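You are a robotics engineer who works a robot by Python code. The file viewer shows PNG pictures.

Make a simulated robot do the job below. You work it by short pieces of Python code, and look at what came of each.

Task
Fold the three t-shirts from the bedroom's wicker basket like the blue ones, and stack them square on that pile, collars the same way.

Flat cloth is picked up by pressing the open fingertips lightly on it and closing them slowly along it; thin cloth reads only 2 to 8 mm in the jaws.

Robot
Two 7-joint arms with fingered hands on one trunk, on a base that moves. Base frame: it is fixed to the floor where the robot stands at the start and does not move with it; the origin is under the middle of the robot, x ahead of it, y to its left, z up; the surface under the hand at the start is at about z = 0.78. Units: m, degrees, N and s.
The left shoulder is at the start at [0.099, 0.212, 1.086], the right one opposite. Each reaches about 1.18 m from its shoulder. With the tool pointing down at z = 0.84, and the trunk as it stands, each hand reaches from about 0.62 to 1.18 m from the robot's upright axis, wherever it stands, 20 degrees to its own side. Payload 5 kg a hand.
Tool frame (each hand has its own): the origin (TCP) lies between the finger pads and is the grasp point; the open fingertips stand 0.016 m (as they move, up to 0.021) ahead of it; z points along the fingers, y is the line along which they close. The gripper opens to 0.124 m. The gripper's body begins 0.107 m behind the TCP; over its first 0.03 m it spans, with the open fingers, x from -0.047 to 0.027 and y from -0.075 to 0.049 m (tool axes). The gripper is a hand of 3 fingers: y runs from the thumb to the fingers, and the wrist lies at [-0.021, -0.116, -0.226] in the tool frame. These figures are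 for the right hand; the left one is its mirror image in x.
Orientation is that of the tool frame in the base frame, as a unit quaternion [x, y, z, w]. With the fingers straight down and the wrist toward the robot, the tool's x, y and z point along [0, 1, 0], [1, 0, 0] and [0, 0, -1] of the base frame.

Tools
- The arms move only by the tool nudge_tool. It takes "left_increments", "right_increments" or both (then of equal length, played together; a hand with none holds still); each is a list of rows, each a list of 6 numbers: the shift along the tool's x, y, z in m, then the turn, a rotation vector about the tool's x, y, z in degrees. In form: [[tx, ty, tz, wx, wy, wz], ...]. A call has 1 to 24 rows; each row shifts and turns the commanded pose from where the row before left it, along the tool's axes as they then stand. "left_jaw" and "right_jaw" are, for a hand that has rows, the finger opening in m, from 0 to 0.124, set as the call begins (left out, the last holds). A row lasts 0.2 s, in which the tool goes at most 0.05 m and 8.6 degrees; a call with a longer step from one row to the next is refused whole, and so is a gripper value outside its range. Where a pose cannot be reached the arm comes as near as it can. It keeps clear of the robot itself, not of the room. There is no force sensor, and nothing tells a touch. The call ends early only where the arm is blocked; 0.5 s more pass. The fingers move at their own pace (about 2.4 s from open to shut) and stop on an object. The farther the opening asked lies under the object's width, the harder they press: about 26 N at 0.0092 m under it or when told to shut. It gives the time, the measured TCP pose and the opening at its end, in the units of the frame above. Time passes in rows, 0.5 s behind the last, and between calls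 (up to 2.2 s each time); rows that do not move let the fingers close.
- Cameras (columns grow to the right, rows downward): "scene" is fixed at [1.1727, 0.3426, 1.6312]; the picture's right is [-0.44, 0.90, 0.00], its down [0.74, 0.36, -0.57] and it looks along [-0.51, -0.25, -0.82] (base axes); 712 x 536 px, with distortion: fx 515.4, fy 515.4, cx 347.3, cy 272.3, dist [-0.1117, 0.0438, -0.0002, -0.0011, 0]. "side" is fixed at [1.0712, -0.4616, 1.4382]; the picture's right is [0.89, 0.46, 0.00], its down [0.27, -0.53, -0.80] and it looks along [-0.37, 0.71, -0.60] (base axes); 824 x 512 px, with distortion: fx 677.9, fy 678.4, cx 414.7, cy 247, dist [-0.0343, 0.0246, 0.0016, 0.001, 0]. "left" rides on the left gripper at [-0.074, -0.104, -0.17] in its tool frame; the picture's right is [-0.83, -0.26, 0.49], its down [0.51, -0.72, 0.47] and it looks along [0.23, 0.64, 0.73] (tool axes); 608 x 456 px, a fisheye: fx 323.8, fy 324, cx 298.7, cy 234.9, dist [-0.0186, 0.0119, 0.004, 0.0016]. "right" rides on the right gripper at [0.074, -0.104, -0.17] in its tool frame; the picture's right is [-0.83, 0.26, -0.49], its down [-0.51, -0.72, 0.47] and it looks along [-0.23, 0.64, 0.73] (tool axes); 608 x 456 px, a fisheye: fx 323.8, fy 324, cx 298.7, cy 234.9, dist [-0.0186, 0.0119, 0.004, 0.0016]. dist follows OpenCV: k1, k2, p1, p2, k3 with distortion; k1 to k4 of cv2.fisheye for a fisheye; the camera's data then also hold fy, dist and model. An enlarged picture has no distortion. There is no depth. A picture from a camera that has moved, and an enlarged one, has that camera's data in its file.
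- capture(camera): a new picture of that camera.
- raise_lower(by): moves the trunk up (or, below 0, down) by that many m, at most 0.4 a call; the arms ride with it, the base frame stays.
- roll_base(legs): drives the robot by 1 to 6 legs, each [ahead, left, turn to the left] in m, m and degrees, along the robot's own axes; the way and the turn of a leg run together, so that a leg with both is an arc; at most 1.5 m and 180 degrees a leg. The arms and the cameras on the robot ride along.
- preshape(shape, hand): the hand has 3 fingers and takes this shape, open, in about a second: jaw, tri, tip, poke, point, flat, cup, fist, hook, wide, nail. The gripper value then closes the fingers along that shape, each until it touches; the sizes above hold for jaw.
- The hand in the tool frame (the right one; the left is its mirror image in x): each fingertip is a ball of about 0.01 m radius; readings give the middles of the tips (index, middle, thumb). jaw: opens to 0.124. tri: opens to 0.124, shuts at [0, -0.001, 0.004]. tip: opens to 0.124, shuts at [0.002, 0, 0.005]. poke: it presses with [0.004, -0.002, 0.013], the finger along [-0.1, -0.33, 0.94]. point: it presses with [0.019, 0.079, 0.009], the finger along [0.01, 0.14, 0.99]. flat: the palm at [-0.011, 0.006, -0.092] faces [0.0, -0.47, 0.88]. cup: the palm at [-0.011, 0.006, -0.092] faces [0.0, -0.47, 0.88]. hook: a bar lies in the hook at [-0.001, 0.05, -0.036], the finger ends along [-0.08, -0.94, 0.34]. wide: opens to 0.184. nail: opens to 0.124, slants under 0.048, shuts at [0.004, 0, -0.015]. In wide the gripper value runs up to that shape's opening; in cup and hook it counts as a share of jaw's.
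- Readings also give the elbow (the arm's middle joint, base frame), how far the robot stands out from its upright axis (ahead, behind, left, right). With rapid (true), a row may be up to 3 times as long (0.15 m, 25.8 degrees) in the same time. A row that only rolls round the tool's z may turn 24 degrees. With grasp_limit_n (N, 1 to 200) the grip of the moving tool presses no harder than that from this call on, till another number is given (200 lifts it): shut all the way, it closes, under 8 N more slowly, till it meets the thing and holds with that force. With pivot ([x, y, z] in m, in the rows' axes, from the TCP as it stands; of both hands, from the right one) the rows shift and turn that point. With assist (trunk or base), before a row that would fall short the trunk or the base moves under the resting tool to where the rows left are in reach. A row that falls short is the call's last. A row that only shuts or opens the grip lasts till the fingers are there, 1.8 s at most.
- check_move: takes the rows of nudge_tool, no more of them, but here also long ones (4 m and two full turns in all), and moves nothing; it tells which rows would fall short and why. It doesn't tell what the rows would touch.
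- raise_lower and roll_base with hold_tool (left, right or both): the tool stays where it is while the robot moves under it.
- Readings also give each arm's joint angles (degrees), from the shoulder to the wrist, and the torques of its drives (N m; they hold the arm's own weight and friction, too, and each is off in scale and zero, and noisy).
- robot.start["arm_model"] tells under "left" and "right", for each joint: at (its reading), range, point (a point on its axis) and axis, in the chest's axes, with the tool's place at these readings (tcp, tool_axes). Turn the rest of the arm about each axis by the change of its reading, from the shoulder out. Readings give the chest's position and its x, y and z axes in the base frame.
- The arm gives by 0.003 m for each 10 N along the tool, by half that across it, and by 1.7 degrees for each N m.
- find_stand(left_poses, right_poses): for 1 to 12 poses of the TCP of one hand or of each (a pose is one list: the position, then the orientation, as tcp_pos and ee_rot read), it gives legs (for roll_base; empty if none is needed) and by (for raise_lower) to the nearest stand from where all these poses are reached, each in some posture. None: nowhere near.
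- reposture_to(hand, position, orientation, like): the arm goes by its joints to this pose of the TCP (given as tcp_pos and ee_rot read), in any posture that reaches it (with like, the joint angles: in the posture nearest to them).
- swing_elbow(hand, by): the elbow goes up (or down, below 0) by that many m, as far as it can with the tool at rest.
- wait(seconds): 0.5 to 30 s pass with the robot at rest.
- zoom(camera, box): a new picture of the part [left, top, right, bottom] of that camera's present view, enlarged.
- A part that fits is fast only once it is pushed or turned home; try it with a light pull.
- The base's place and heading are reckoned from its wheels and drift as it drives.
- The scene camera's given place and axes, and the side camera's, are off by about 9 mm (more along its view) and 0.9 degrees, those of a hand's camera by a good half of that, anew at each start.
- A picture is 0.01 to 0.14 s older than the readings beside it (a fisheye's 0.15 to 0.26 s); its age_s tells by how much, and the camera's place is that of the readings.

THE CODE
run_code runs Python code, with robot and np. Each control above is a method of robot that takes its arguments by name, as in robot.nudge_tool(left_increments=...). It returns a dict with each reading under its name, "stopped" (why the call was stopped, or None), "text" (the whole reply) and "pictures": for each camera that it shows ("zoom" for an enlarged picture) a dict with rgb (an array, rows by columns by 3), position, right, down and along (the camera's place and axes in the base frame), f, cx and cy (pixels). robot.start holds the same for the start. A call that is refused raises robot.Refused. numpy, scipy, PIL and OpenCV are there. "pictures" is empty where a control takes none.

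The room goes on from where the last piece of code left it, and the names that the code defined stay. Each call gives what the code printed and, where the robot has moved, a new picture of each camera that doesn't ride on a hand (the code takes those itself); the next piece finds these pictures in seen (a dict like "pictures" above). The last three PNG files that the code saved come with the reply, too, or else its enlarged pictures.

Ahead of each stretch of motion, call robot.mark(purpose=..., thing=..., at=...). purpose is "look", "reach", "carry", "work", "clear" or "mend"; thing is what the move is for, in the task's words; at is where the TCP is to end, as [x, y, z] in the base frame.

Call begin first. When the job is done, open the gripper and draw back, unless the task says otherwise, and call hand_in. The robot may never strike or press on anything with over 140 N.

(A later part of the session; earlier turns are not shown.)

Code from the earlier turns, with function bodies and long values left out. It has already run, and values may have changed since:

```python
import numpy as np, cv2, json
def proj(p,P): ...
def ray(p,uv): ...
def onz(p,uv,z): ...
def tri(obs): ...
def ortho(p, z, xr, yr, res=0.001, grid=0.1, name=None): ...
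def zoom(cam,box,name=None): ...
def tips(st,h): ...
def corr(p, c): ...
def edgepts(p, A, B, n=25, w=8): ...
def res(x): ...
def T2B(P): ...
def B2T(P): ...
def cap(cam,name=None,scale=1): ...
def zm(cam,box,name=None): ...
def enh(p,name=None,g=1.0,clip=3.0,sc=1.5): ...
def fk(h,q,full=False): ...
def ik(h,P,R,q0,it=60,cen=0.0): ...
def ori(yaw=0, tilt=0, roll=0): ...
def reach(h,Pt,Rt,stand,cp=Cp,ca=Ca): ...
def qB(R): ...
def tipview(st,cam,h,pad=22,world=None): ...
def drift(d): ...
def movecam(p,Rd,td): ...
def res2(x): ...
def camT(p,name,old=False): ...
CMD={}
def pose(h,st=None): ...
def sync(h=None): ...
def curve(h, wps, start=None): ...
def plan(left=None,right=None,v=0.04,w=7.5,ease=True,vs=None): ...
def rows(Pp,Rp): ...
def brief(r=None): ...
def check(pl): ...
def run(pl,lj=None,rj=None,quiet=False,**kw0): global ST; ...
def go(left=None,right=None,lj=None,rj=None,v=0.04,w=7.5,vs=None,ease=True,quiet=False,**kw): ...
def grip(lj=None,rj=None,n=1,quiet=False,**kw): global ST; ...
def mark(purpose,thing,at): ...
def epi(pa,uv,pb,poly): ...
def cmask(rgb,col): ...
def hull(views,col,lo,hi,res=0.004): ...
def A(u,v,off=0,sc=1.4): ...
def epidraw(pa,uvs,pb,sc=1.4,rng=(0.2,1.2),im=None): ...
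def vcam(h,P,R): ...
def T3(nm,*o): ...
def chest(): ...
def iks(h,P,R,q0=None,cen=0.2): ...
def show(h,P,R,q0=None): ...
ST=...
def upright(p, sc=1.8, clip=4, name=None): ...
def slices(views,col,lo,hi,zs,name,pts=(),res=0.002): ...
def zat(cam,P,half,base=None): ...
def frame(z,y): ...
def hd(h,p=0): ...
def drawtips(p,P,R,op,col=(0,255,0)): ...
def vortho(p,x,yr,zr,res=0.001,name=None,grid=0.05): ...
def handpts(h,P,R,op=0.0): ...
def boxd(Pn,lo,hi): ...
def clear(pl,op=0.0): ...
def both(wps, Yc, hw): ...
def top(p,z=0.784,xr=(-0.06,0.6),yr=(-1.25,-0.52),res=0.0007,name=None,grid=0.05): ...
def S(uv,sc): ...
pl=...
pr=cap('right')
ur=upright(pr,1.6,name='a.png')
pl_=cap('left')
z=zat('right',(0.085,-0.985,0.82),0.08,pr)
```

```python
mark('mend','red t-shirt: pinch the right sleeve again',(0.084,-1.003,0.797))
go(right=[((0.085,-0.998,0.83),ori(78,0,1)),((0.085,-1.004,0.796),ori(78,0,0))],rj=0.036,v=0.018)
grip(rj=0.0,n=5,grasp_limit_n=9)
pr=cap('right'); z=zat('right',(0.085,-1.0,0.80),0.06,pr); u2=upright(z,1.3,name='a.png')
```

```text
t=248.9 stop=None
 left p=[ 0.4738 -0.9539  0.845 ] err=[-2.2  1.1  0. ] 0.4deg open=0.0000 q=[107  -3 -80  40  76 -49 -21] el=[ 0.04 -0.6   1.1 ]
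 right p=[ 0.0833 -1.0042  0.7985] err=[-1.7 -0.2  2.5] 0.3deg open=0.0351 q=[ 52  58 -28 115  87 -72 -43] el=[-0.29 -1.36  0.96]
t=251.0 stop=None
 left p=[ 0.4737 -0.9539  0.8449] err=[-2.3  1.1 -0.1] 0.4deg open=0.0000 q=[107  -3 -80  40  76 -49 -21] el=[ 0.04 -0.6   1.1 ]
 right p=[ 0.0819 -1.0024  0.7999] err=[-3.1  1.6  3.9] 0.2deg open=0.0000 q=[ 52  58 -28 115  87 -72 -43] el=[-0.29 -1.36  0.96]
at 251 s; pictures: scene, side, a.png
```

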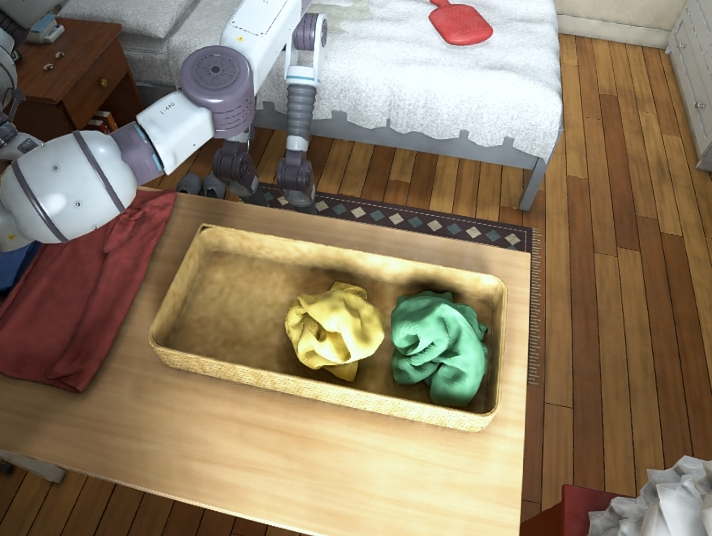

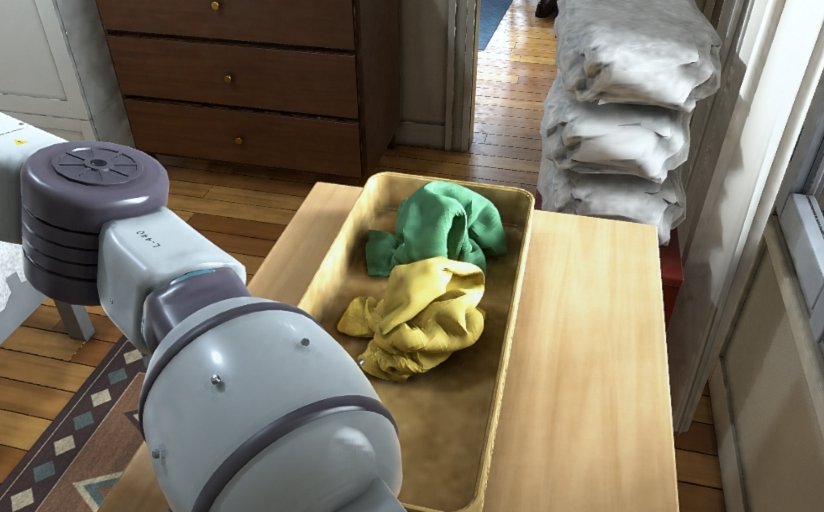

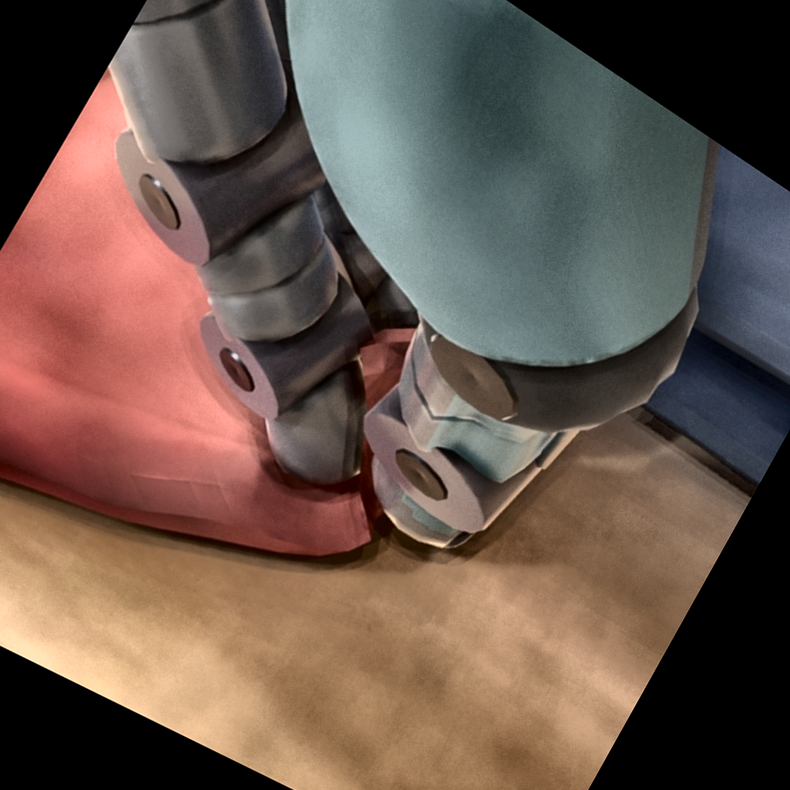

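```python
mark('work','red t-shirt: fold right side over',(0.085,-0.865,0.815))
go(right=[((0.084,-0.997,0.825),ori(78,0,2)),((0.085,-0.972,0.855),ori(80,0,6))],v=0.025)
pr=cap('right'); ur=upright(pr,1.6,name='a.png')
zs=zm('scene',[0,150,260,430]); top(zs,0.79,name='c.png')
```

```text
t=252.9 stop=None
 left p=[ 0.4739 -0.9544  0.8447] err=[-2.1  0.6 -0.3] 0.4deg open=0.0000 q=[107  -3 -80  40  76 -49 -21] el=[ 0.04 -0.6   1.1 ]
 right p=[ 0.0834 -0.9717  0.8569] err=[-1.6  0.3  1.9] 0.4deg open=0.0000 q=[ 61  54 -30 114  91 -82 -36] el=[-0.24 -1.34  0.97]
at 253 s; pictures: scene, side, a.png, c.png
```

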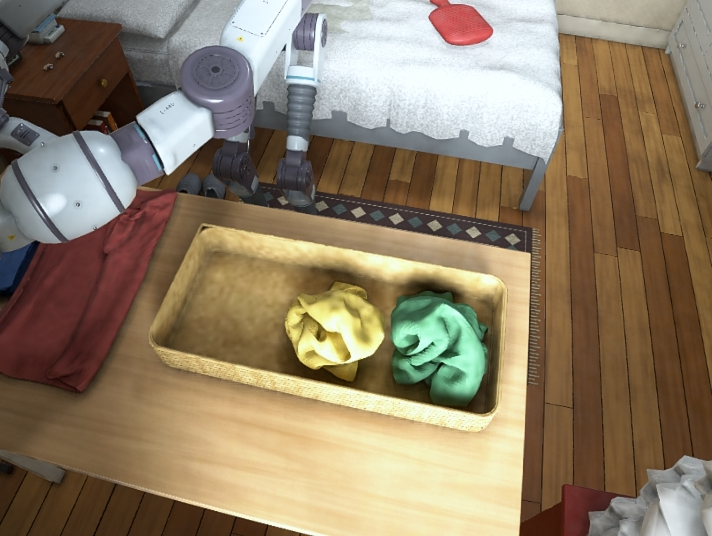

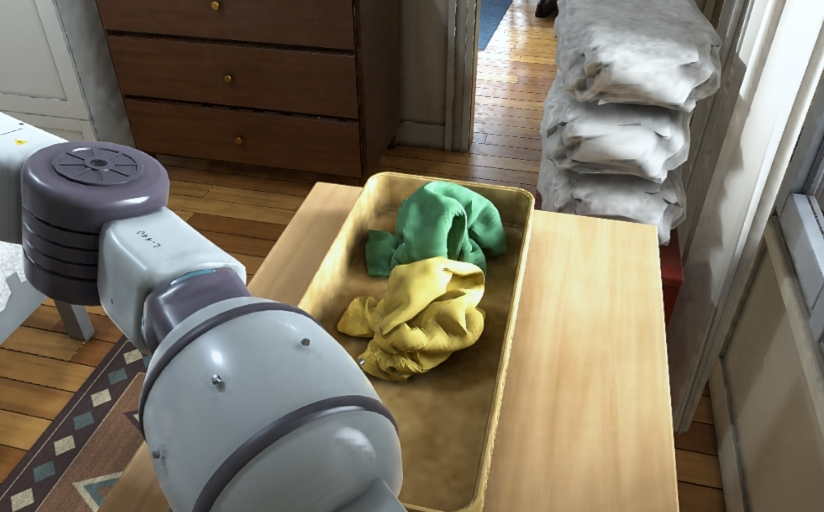

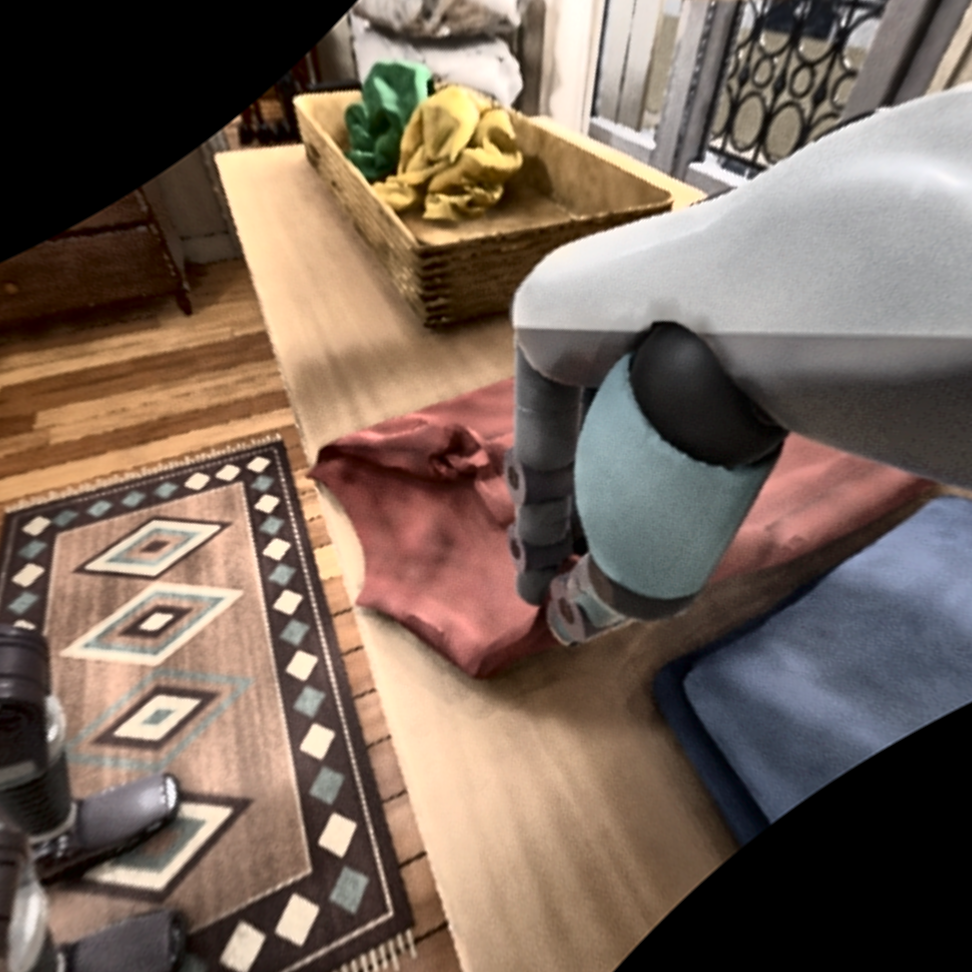

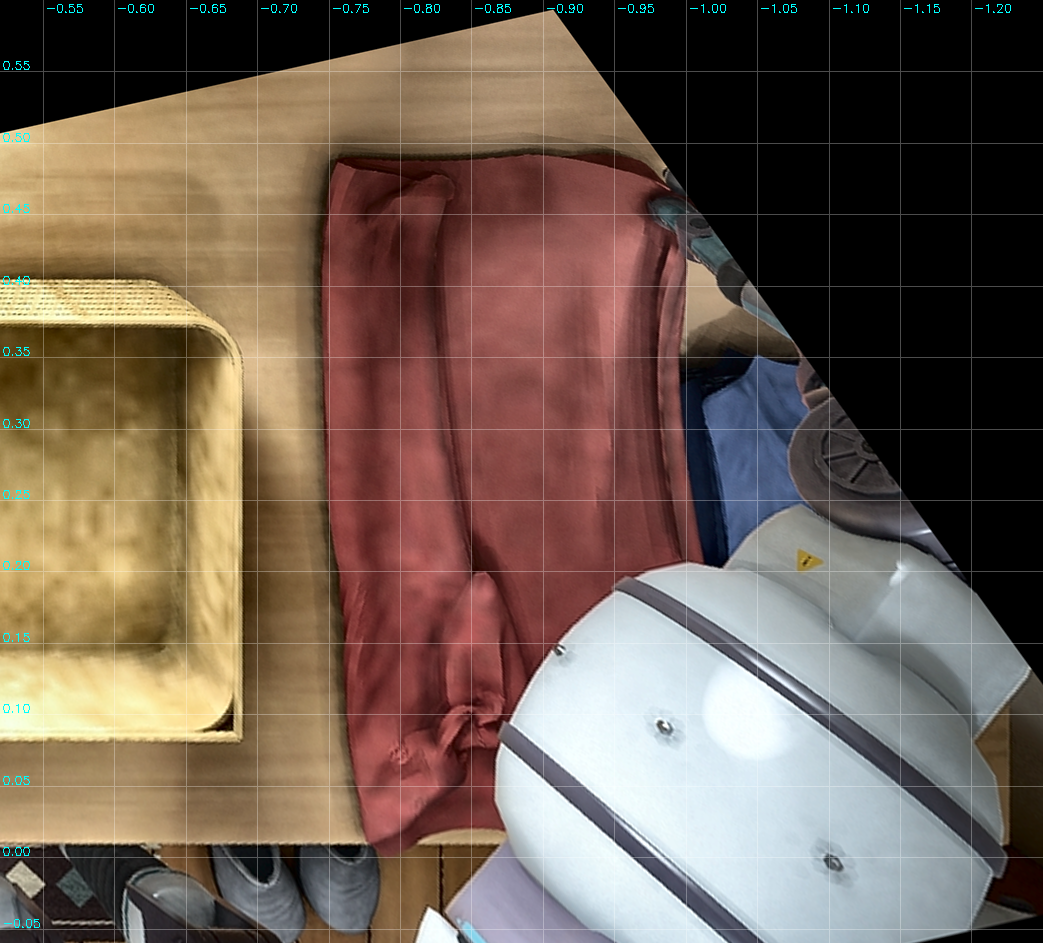

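```python
pl=plan(left=[((0.477,-0.915,0.845),ori(-75,0,16)),((0.477,-0.885,0.828),ori(-88,0,20)),((0.477,-0.878,0.808),ori(-92,0,22))],right=[((0.086,-0.93,0.866),ori(83,0,14)),((0.087,-0.885,0.845),ori(86,0,22)),((0.087,-0.88,0.82),ori(86,0,22))],v=0.025)
clear(pl); check(pl)
```

```text
left clear: basket 0.105@7 table 0.009 pile 0.103 arm 0.112 ikerr 0.000 end q [101   5 -72  43  91 -52 -73]
right clear: basket 0.171@7 table 0.019 pile 0.033 arm 0.112 ikerr 0.000 end q [ 68  40 -40 103  95 -91 -33]
hand-hand 0.161@4
check: every row is in reach
left fingertips at the last pose, as now bent (base frame): [[1.084, -0.334, 0.799], [1.105, -0.326, 0.809], [1.088, -0.314, 0.803]]
right fingertips at the last pose, as now bent (base frame): [[0.699, -0.415, 0.819], [0.721, -0.411, 0.811], [0.712, -0.43, 0.817]]
at 253 s; pictures: scene, side
```

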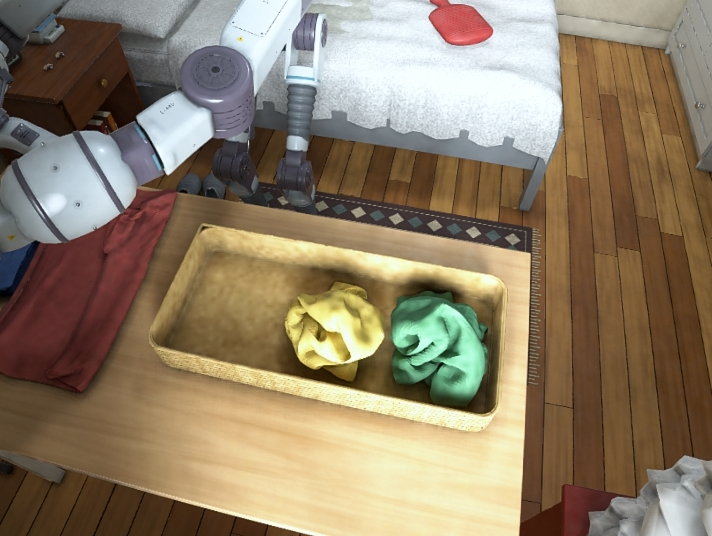

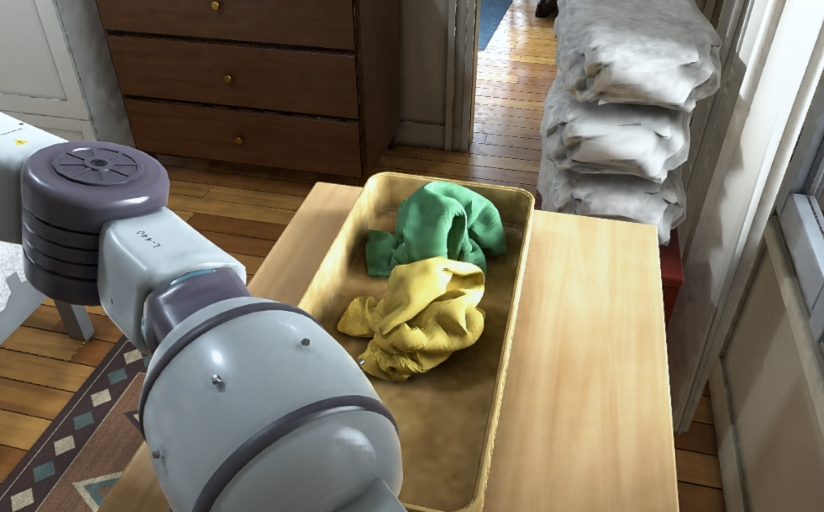

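```python
run(pl)
pr=cap('right'); top(pr,0.79,xr=(-0.05,0.55),yr=(-1.1,-0.68),res=0.0006,name='a.png')
pl_=cap('left'); top(pl_,0.79,xr=(-0.05,0.55),yr=(-1.1,-0.68),res=0.0006,name='b.png')
zs=zm('scene',[0,150,260,430]); top(zs,0.79,name='c.png')
```

```text
t=255.2 stop=None
 left p=[ 0.4753 -0.8772  0.8079] err=[-1.7  0.8 -0.1] 0.2deg open=0.0000 q=[102   5 -72  44  91 -52 -73] el=[ 0.04 -0.53  1.06]
 right p=[ 0.0862 -0.8788  0.8188] err=[-0.8  1.2 -1.2] 0.2deg open=0.0000 q=[ 68  41 -40 103  95 -91 -32] el=[-0.17 -1.25  0.92]
at 257 s; pictures: scene, side, a.png, b.png, c.png
```

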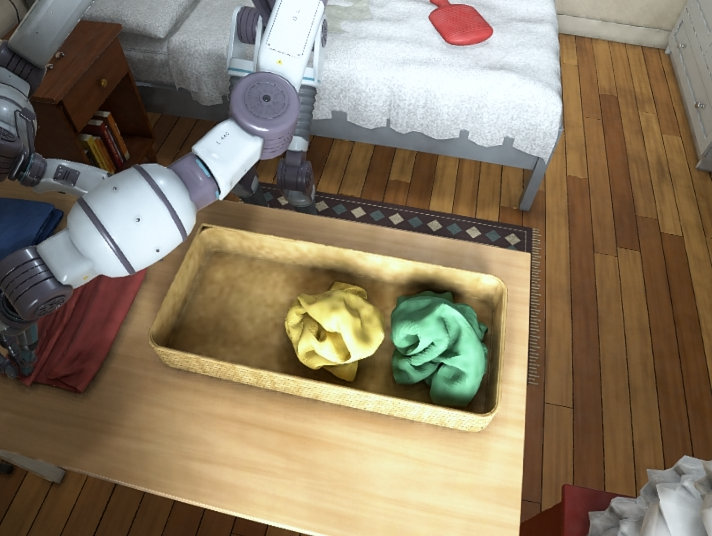

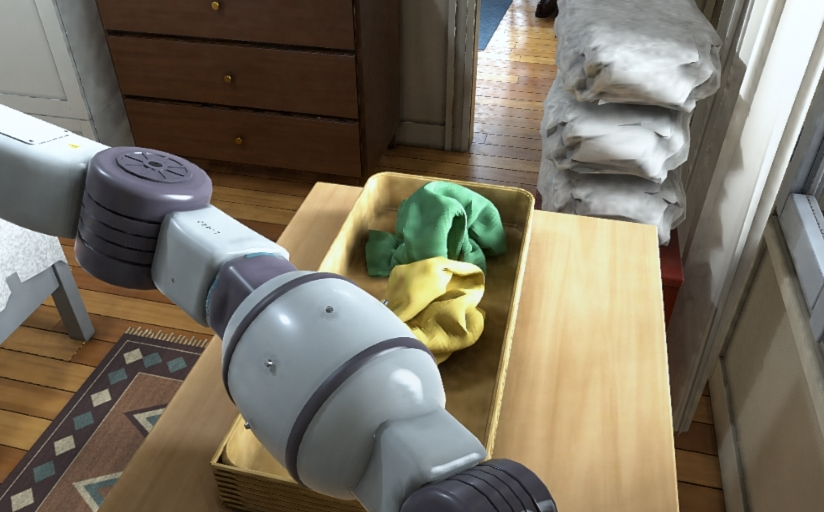

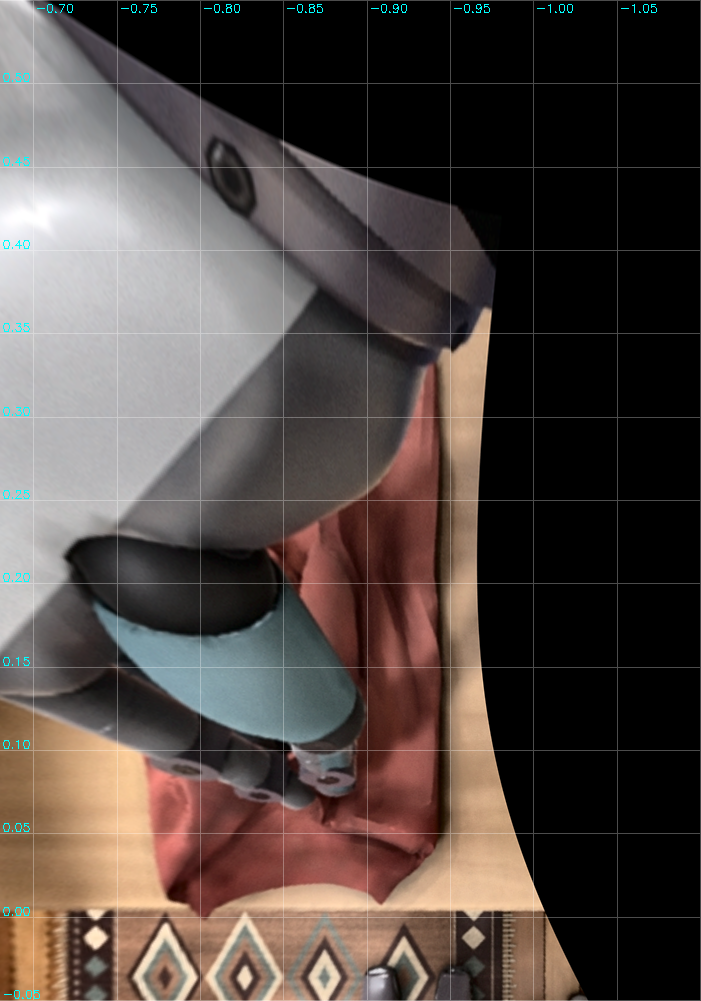

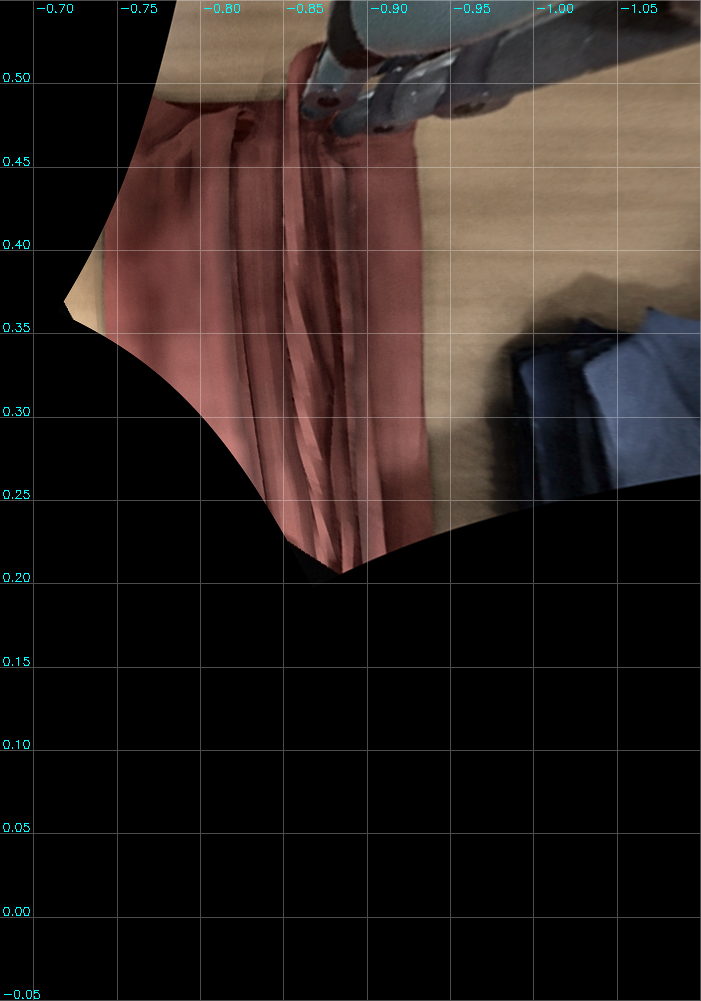

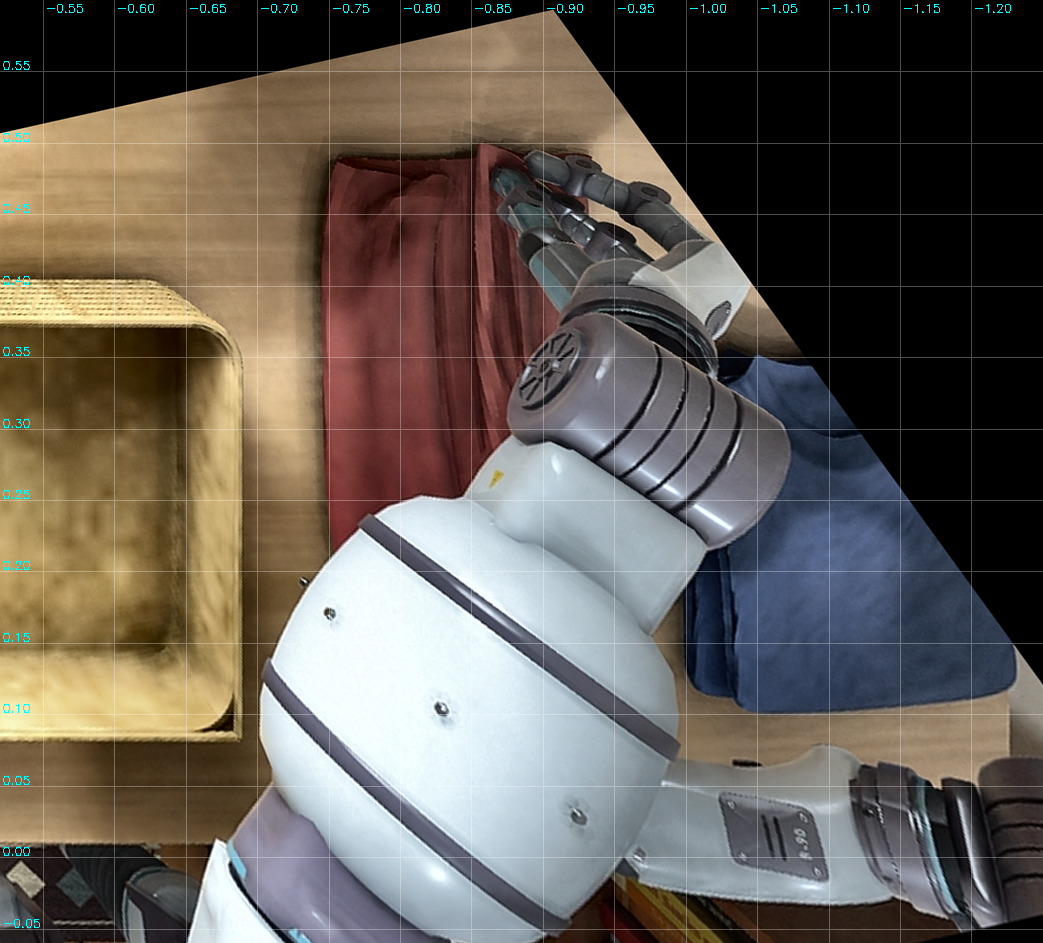

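```python
grip(lj=0.04,rj=0.04,n=3)
am=robot.start['arm_model']
print([j['range'] for j in am['right']['joints']] if 'joints' in am['right'] else am['right'].keys())
for yaw,ti,ro in [(15,0,10),(25,0,10),(35,0,8),(45,0,0),(25,-8,10)]:
    show('right',(0.052,-0.922,0.797),ori(yaw,ti,ro)); show('left',(0.035,-0.79,0.797),ori(-yaw,ti,-ro))
pl_=cap('left'); z=zat('left',(0.46,-0.88,0.80),0.08,pl_); upright(z,1.3,name='a.png')
pr=cap('right'); z=zat('right',(0.08,-0.88,0.80),0.1,pr); upright(z,1.3,name='b.png')
```

```text
t=260.9 stop=None
 left p=[ 0.4753 -0.8773  0.808 ] err=[-1.7  0.7  0. ] 0.2deg open=0.0391 q=[102   5 -72  44  91 -52 -73] el=[ 0.04 -0.53  1.06]
 right p=[ 0.0862 -0.879   0.8189] err=[-0.8  1.  -1.1] 0.2deg open=0.0363 q=[ 68  41 -40 103  95 -90 -32] el=[-0.17 -1.25  0.92]
dict_keys(['at', 'range', 'point', 'axis', 'slides', 'tcp', 'tool_axes'])
right [ 0.05 -0.92  0.8 ] e=0.0001 [ 46  58 -34 135  40 -68  46] el [-0.32 -1.35  0.95] wr [-0.04 -1.01  1.02]
left [ 0.04 -0.79  0.8 ] e=0.0001 [ 77  38 -74 133  25 -82  73] el [-0.12 -0.27  0.94] wr [-0.06 -0.7   1.02]
right [ 0.05 -0.92  0.8 ] e=0.0001 [ 47  59 -34 132  48 -63  33] el [-0.31 -1.36  0.96] wr [-0.03 -1.03  1.02]
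left [ 0.04 -0.79  0.8 ] e=0.0001 [ 79  40 -74 132  31 -74  64] el [-0.12 -0.25  0.95] wr [-0.04 -0.69  1.02]
right [ 0.05 -0.92  0.8 ] e=0.0001 [ 50  59 -35 130  55 -62  21] el [-0.3  -1.36  0.96] wr [-0.01 -1.03  1.02]
left [ 0.04 -0.79  0.8 ] e=0.0001 [ 81  41 -75 130  37 -69  54] el [-0.11 -0.25  0.97] wr [-0.03 -0.68  1.02]
right [ 0.05 -0.92  0.8 ] e=0.0001 [ 52  59 -38 131  54 -63  11] el [-0.29 -1.36  0.96] wr [-0.01 -1.02  1.02]
left [ 0.04 -0.79  0.8 ] e=0.0001 [ 84  40 -78 130  37 -70  43] el [-0.1  -0.26  0.98] wr [-0.03 -0.69  1.02]
right [ 0.05 -0.92  0.8 ] e=0.0001 [ 57  58 -42 129  55 -70  33] el [-0.27 -1.36  0.97] wr [ 0.   -1.01  1.03]
left [ 0.04 -0.79  0.8 ] e=0.0001 [ 86  39 -78 128  43 -75  64] el [-0.09 -0.26  0.99] wr [-0.01 -0.7   1.03]
at 261 s; pictures: scene, side, a.png, b.png
```

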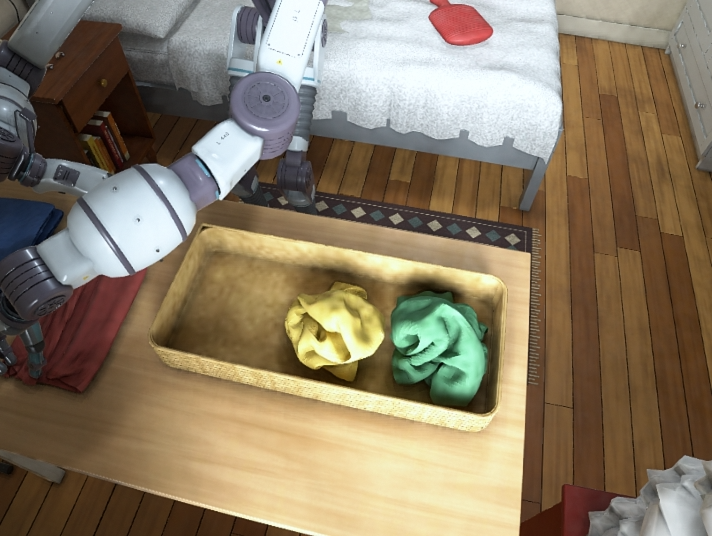

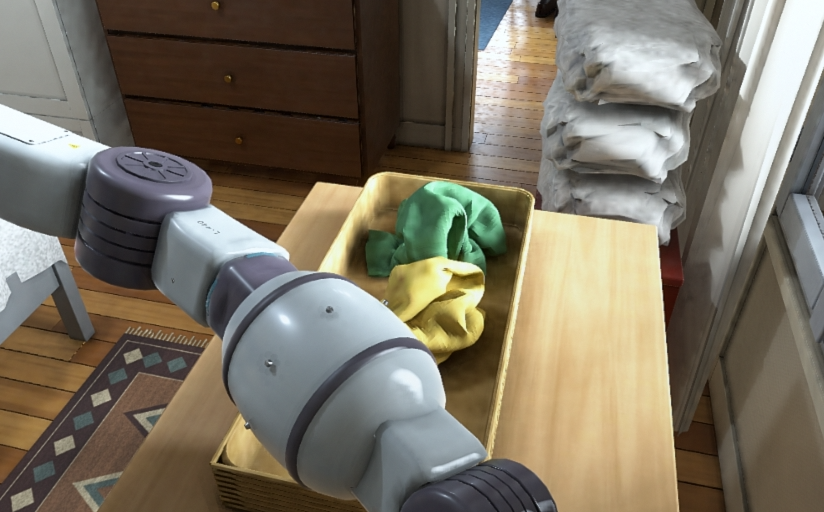

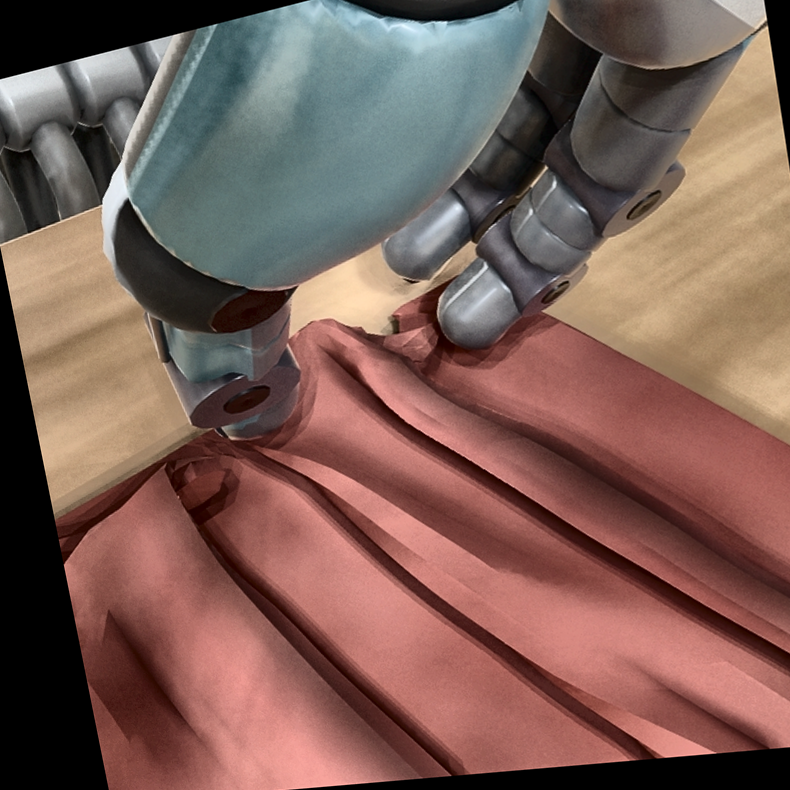

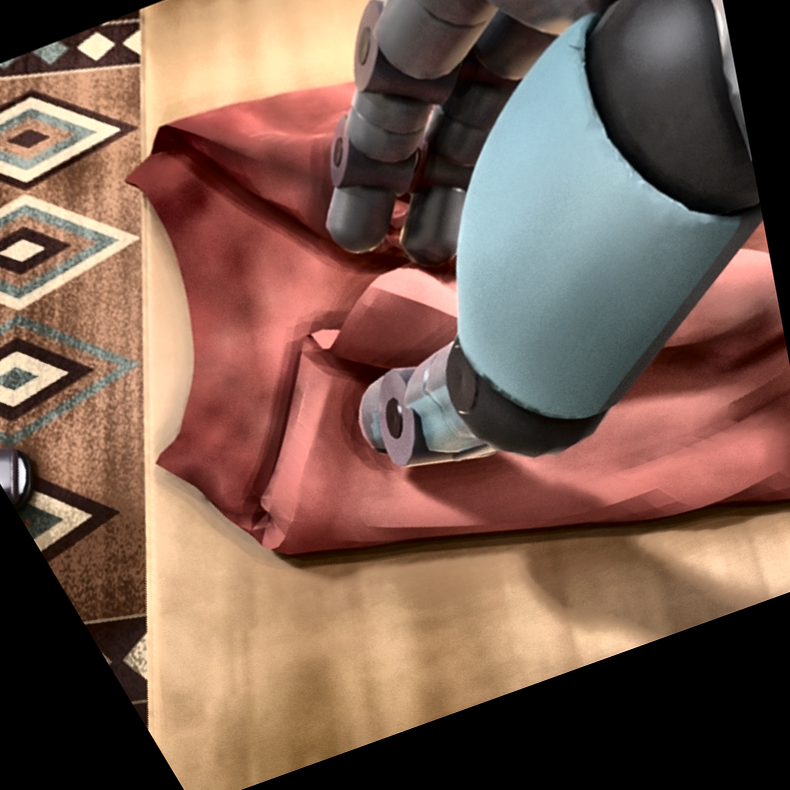

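```python
print(am['right']['range'])
pl=plan(left=[((0.475,-0.875,0.835),ori(-88,0,18)),((0.40,-0.84,0.885),ori(-70,0,8)),((0.18,-0.78,0.90),ori(-40,0,-6)),((0.04,-0.783,0.84),ori(-25,-2,-10))],
        right=[((0.086,-0.885,0.845),ori(84,0,20)),((0.078,-0.90,0.865),ori(68,0,16)),((0.062,-0.918,0.865),ori(42,0,12)),((0.055,-0.924,0.84),ori(25,-2,10))],v=0.045)
clear(pl,0.045); check(pl)
```

```text
[[-66.0, 170.0], [-23.0, 147.0], [-147.0, 147.0], [2.0, 144.0], [-164.0, 164.0], [-115.0, 115.0], [-172.0, 172.0]]
left clear: basket 0.103@9 table 0.009 pile 0.094 arm 0.111 ikerr 0.000 end q [ 93  42 -82 133  40 -73  69]
right clear: basket 0.155@0 table 0.019 pile 0.061 arm 0.112 ikerr 0.000 end q [ 50  57 -29 134  54 -72  32]
hand-hand 0.061@12
check: every row is in reach
left fingertips at the last pose, as now bent (base frame): [[0.669, -0.351, 0.835], [0.674, -0.328, 0.831], [0.612, -0.329, 0.838]]
right fingertips at the last pose, as now bent (base frame): [[0.707, -0.443, 0.837], [0.721, -0.463, 0.833], [0.665, -0.489, 0.839]]
at 261 s; pictures: scene, side
```

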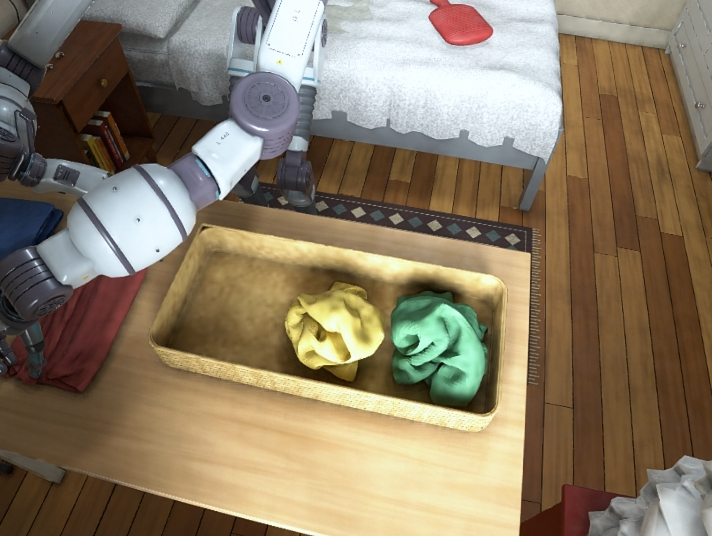

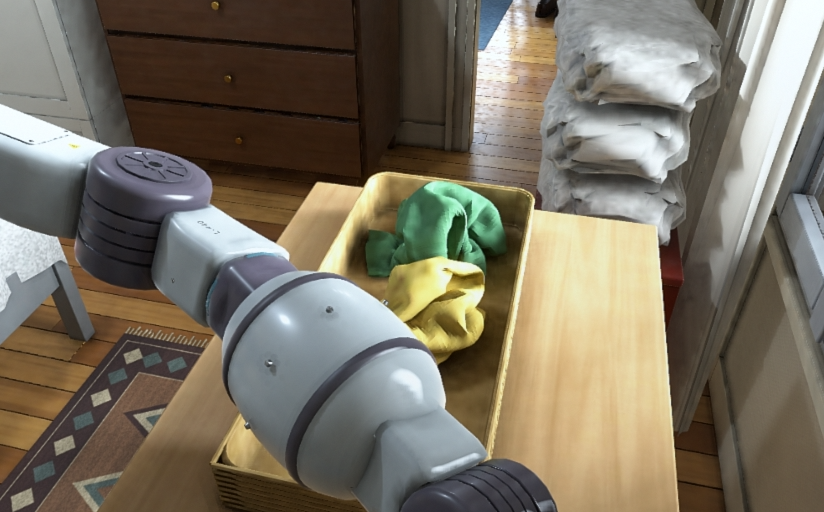

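```python
mark('reach','red t-shirt: shoulders',(0.045,-0.855,0.797))
run(pl)
pr=cap('right'); top(pr,0.787,xr=(-0.05,0.3),yr=(-1.05,-0.7),res=0.0005,name='a.png')
pl_=cap('left'); top(pl_,0.787,xr=(-0.05,0.3),yr=(-1.05,-0.7),res=0.0005,name='b.png')
zs=zm('scene',[0,150,260,430]); top(zs,0.79,name='c.png')
```

```text
t=264.1 stop=None
 left p=[ 0.0385 -0.7828  0.8401] err=[-1.5  0.2  0.1] 0.5deg open=0.0391 q=[ 91  42 -80 133  40 -73  68] el=[-0.08 -0.24  1.03]
 right p=[ 0.0526 -0.9227  0.8412] err=[-2.4  1.3  1.2] 0.4deg open=0.0364 q=[ 50  56 -29 134  54 -73  32] el=[-0.3  -1.35  0.95]
at 264 s; pictures: scene, side, a.png, b.png, c.png
```

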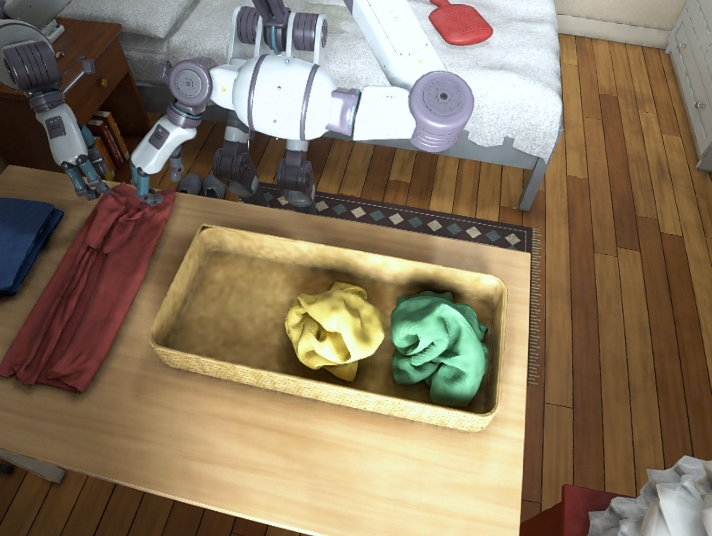

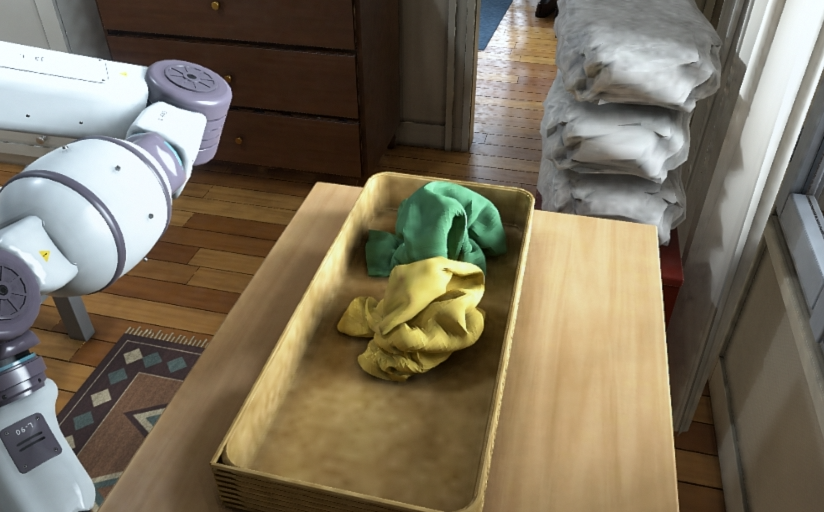

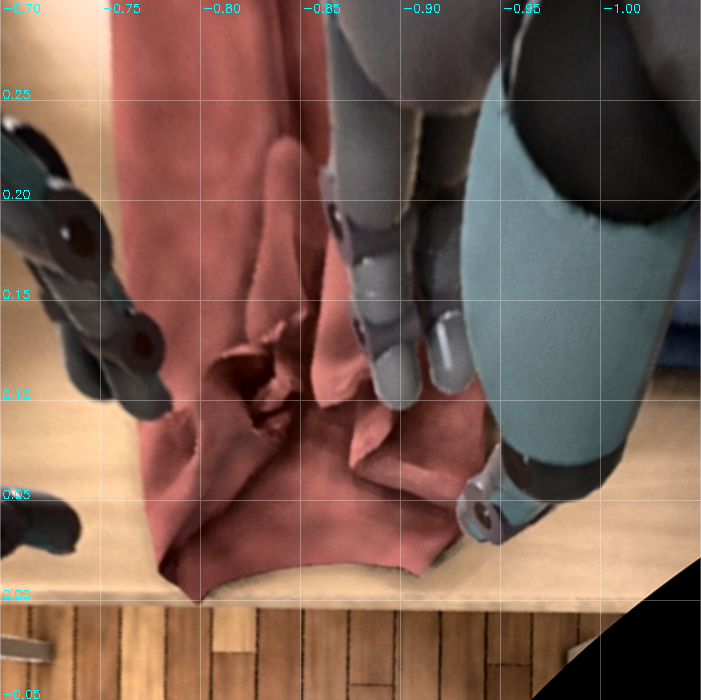

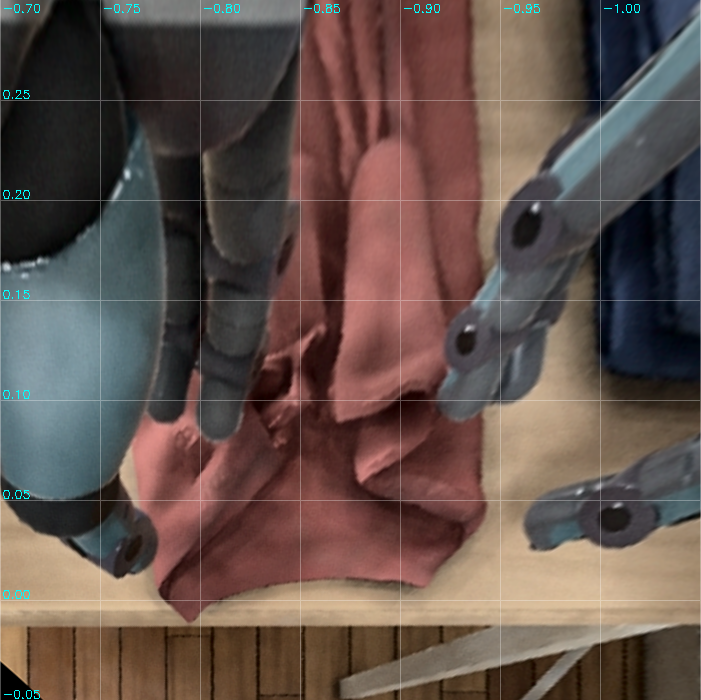

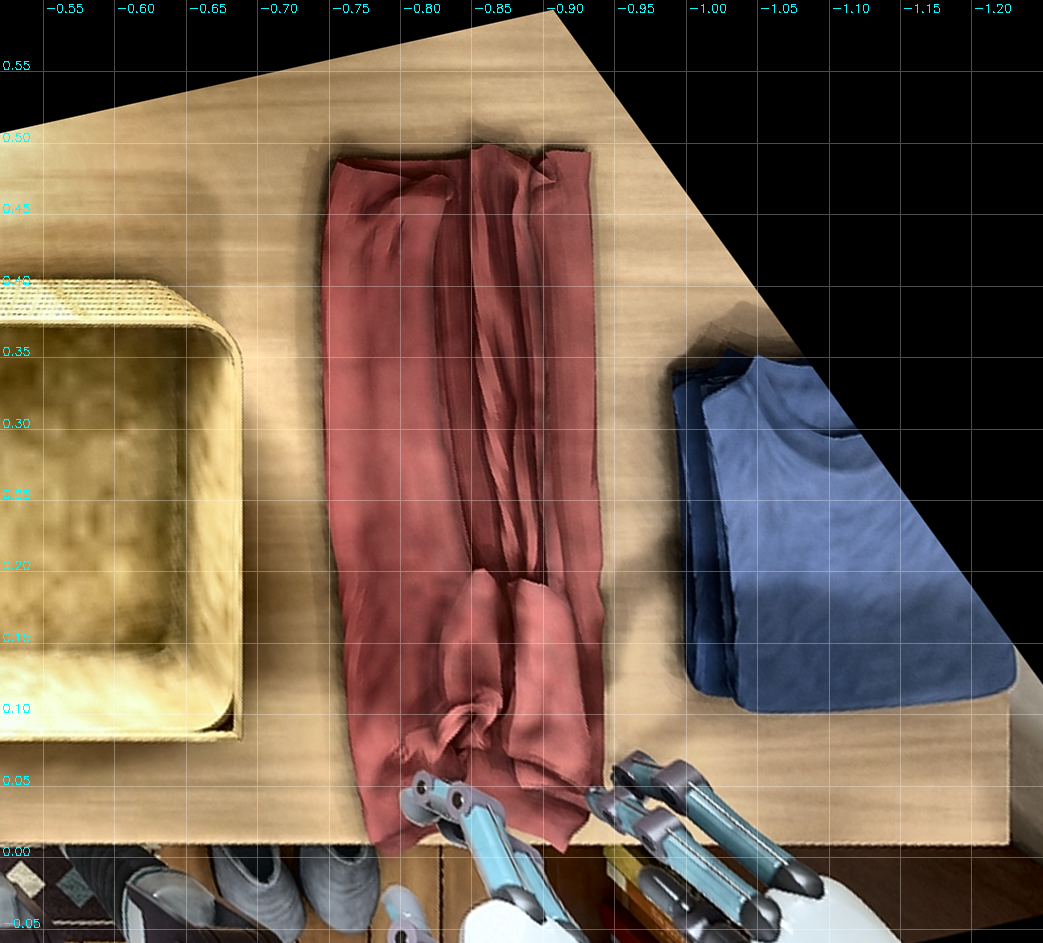

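```python
z1=zat('scene',(0.11,-0.87,0.80),0.11); enh(z1,'a.png',sc=1.4)
z=zat('left',(0.09,-0.88,0.80),0.10,pl_); ul=upright(z,1.3,name='b.png')
z=zat('right',(0.07,-0.83,0.80),0.10,pr); ur=upright(z,1.3,name='c.png')
```

```text
at 264 s; pictures: a.png, b.png, c.png
```

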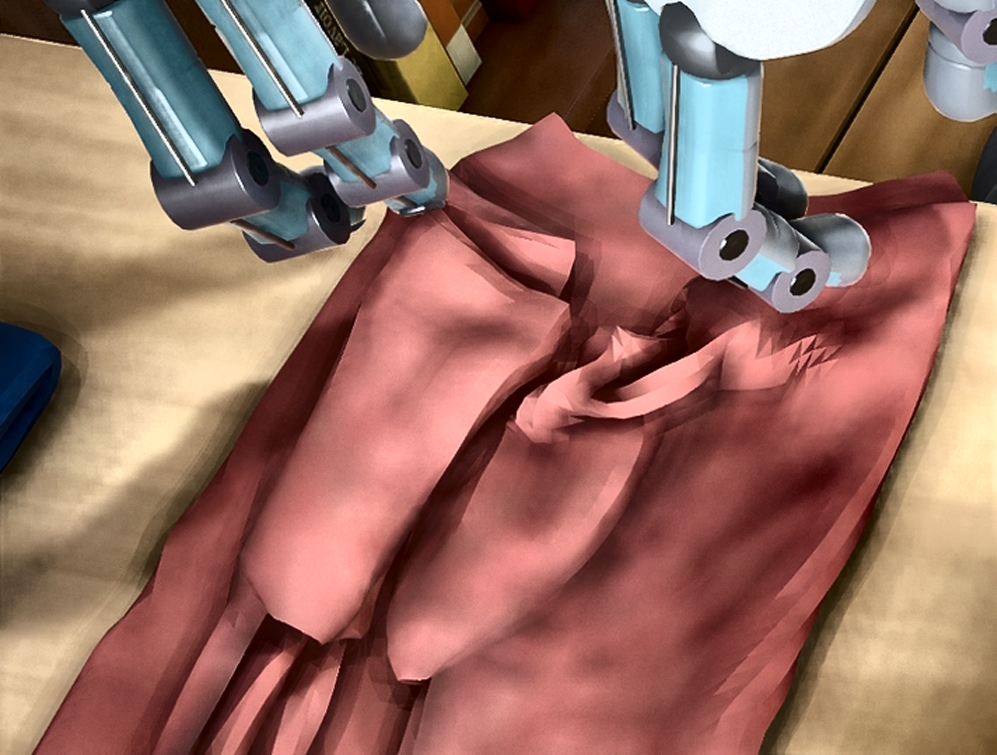

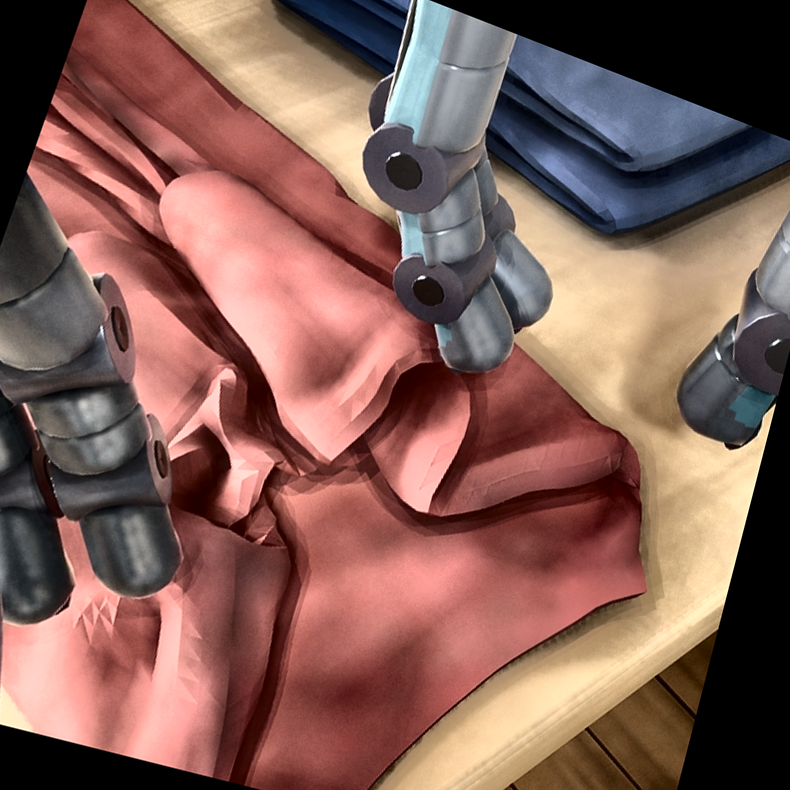

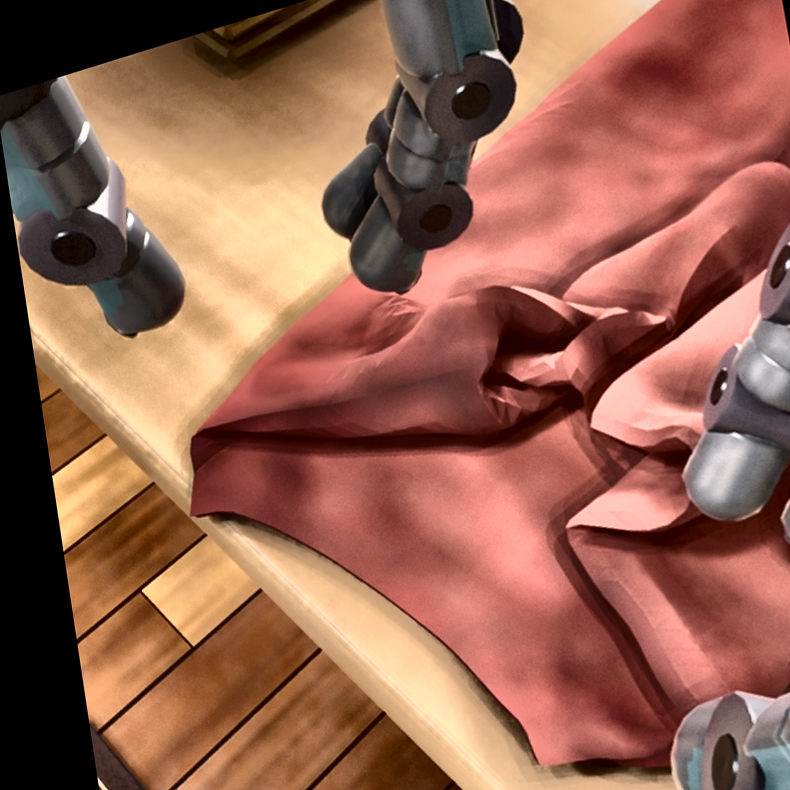

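```python
def pinch(L=None,R=None,shift=0.013,n=4,lim=9):
    # close while sliding the TCP along the tool's y by shift (per hand), then let the fingers finish
    kw=dict(grasp_limit_n=lim)
    global ST
    for h,s in (('left',L),('right',R)):
        if s is None: continue
        P,Ro=CMD[h]; d=Ro.apply([0,1,0]); d[2]=0; d=d/np.linalg.norm(d)*s
        kw[h+'_increments']=[list(Ro.inv().apply(d/n))+[0,0,0]]*n+[[0]*6]*2; kw[h+'_jaw']=0.0; CMD[h]=(P+d,Ro)
    ST=robot.nudge_tool(**kw); brief()
oL=ori(-28,6,-6); oR=ori(28,6,6)
pl=plan(left=[((0.034,-0.787,0.7965),oL)],right=[((0.054,-0.922,0.7965),oR)],v=0.02)
clear(pl,0.04); check(pl)
```

```text
left clear: basket 0.118@3 table -0.001 pile 0.172 arm 0.164 ikerr 0.000 end q [ 86  42 -85 134  23 -70  69]
right clear: basket 0.233@4 table -0.001 pile 0.056 arm 0.160 ikerr 0.000 end q [ 41  57 -29 134  42 -61  29]
hand-hand 0.058@4
check: every row is in reach
left fingertips at the last pose, as now bent (base frame): [[0.664, -0.357, 0.795], [0.67, -0.334, 0.793], [0.607, -0.334, 0.79]]
right fingertips at the last pose, as now bent (base frame): [[0.705, -0.442, 0.797], [0.72, -0.46, 0.794], [0.665, -0.488, 0.791]]
at 264 s; pictures: scene, side
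```

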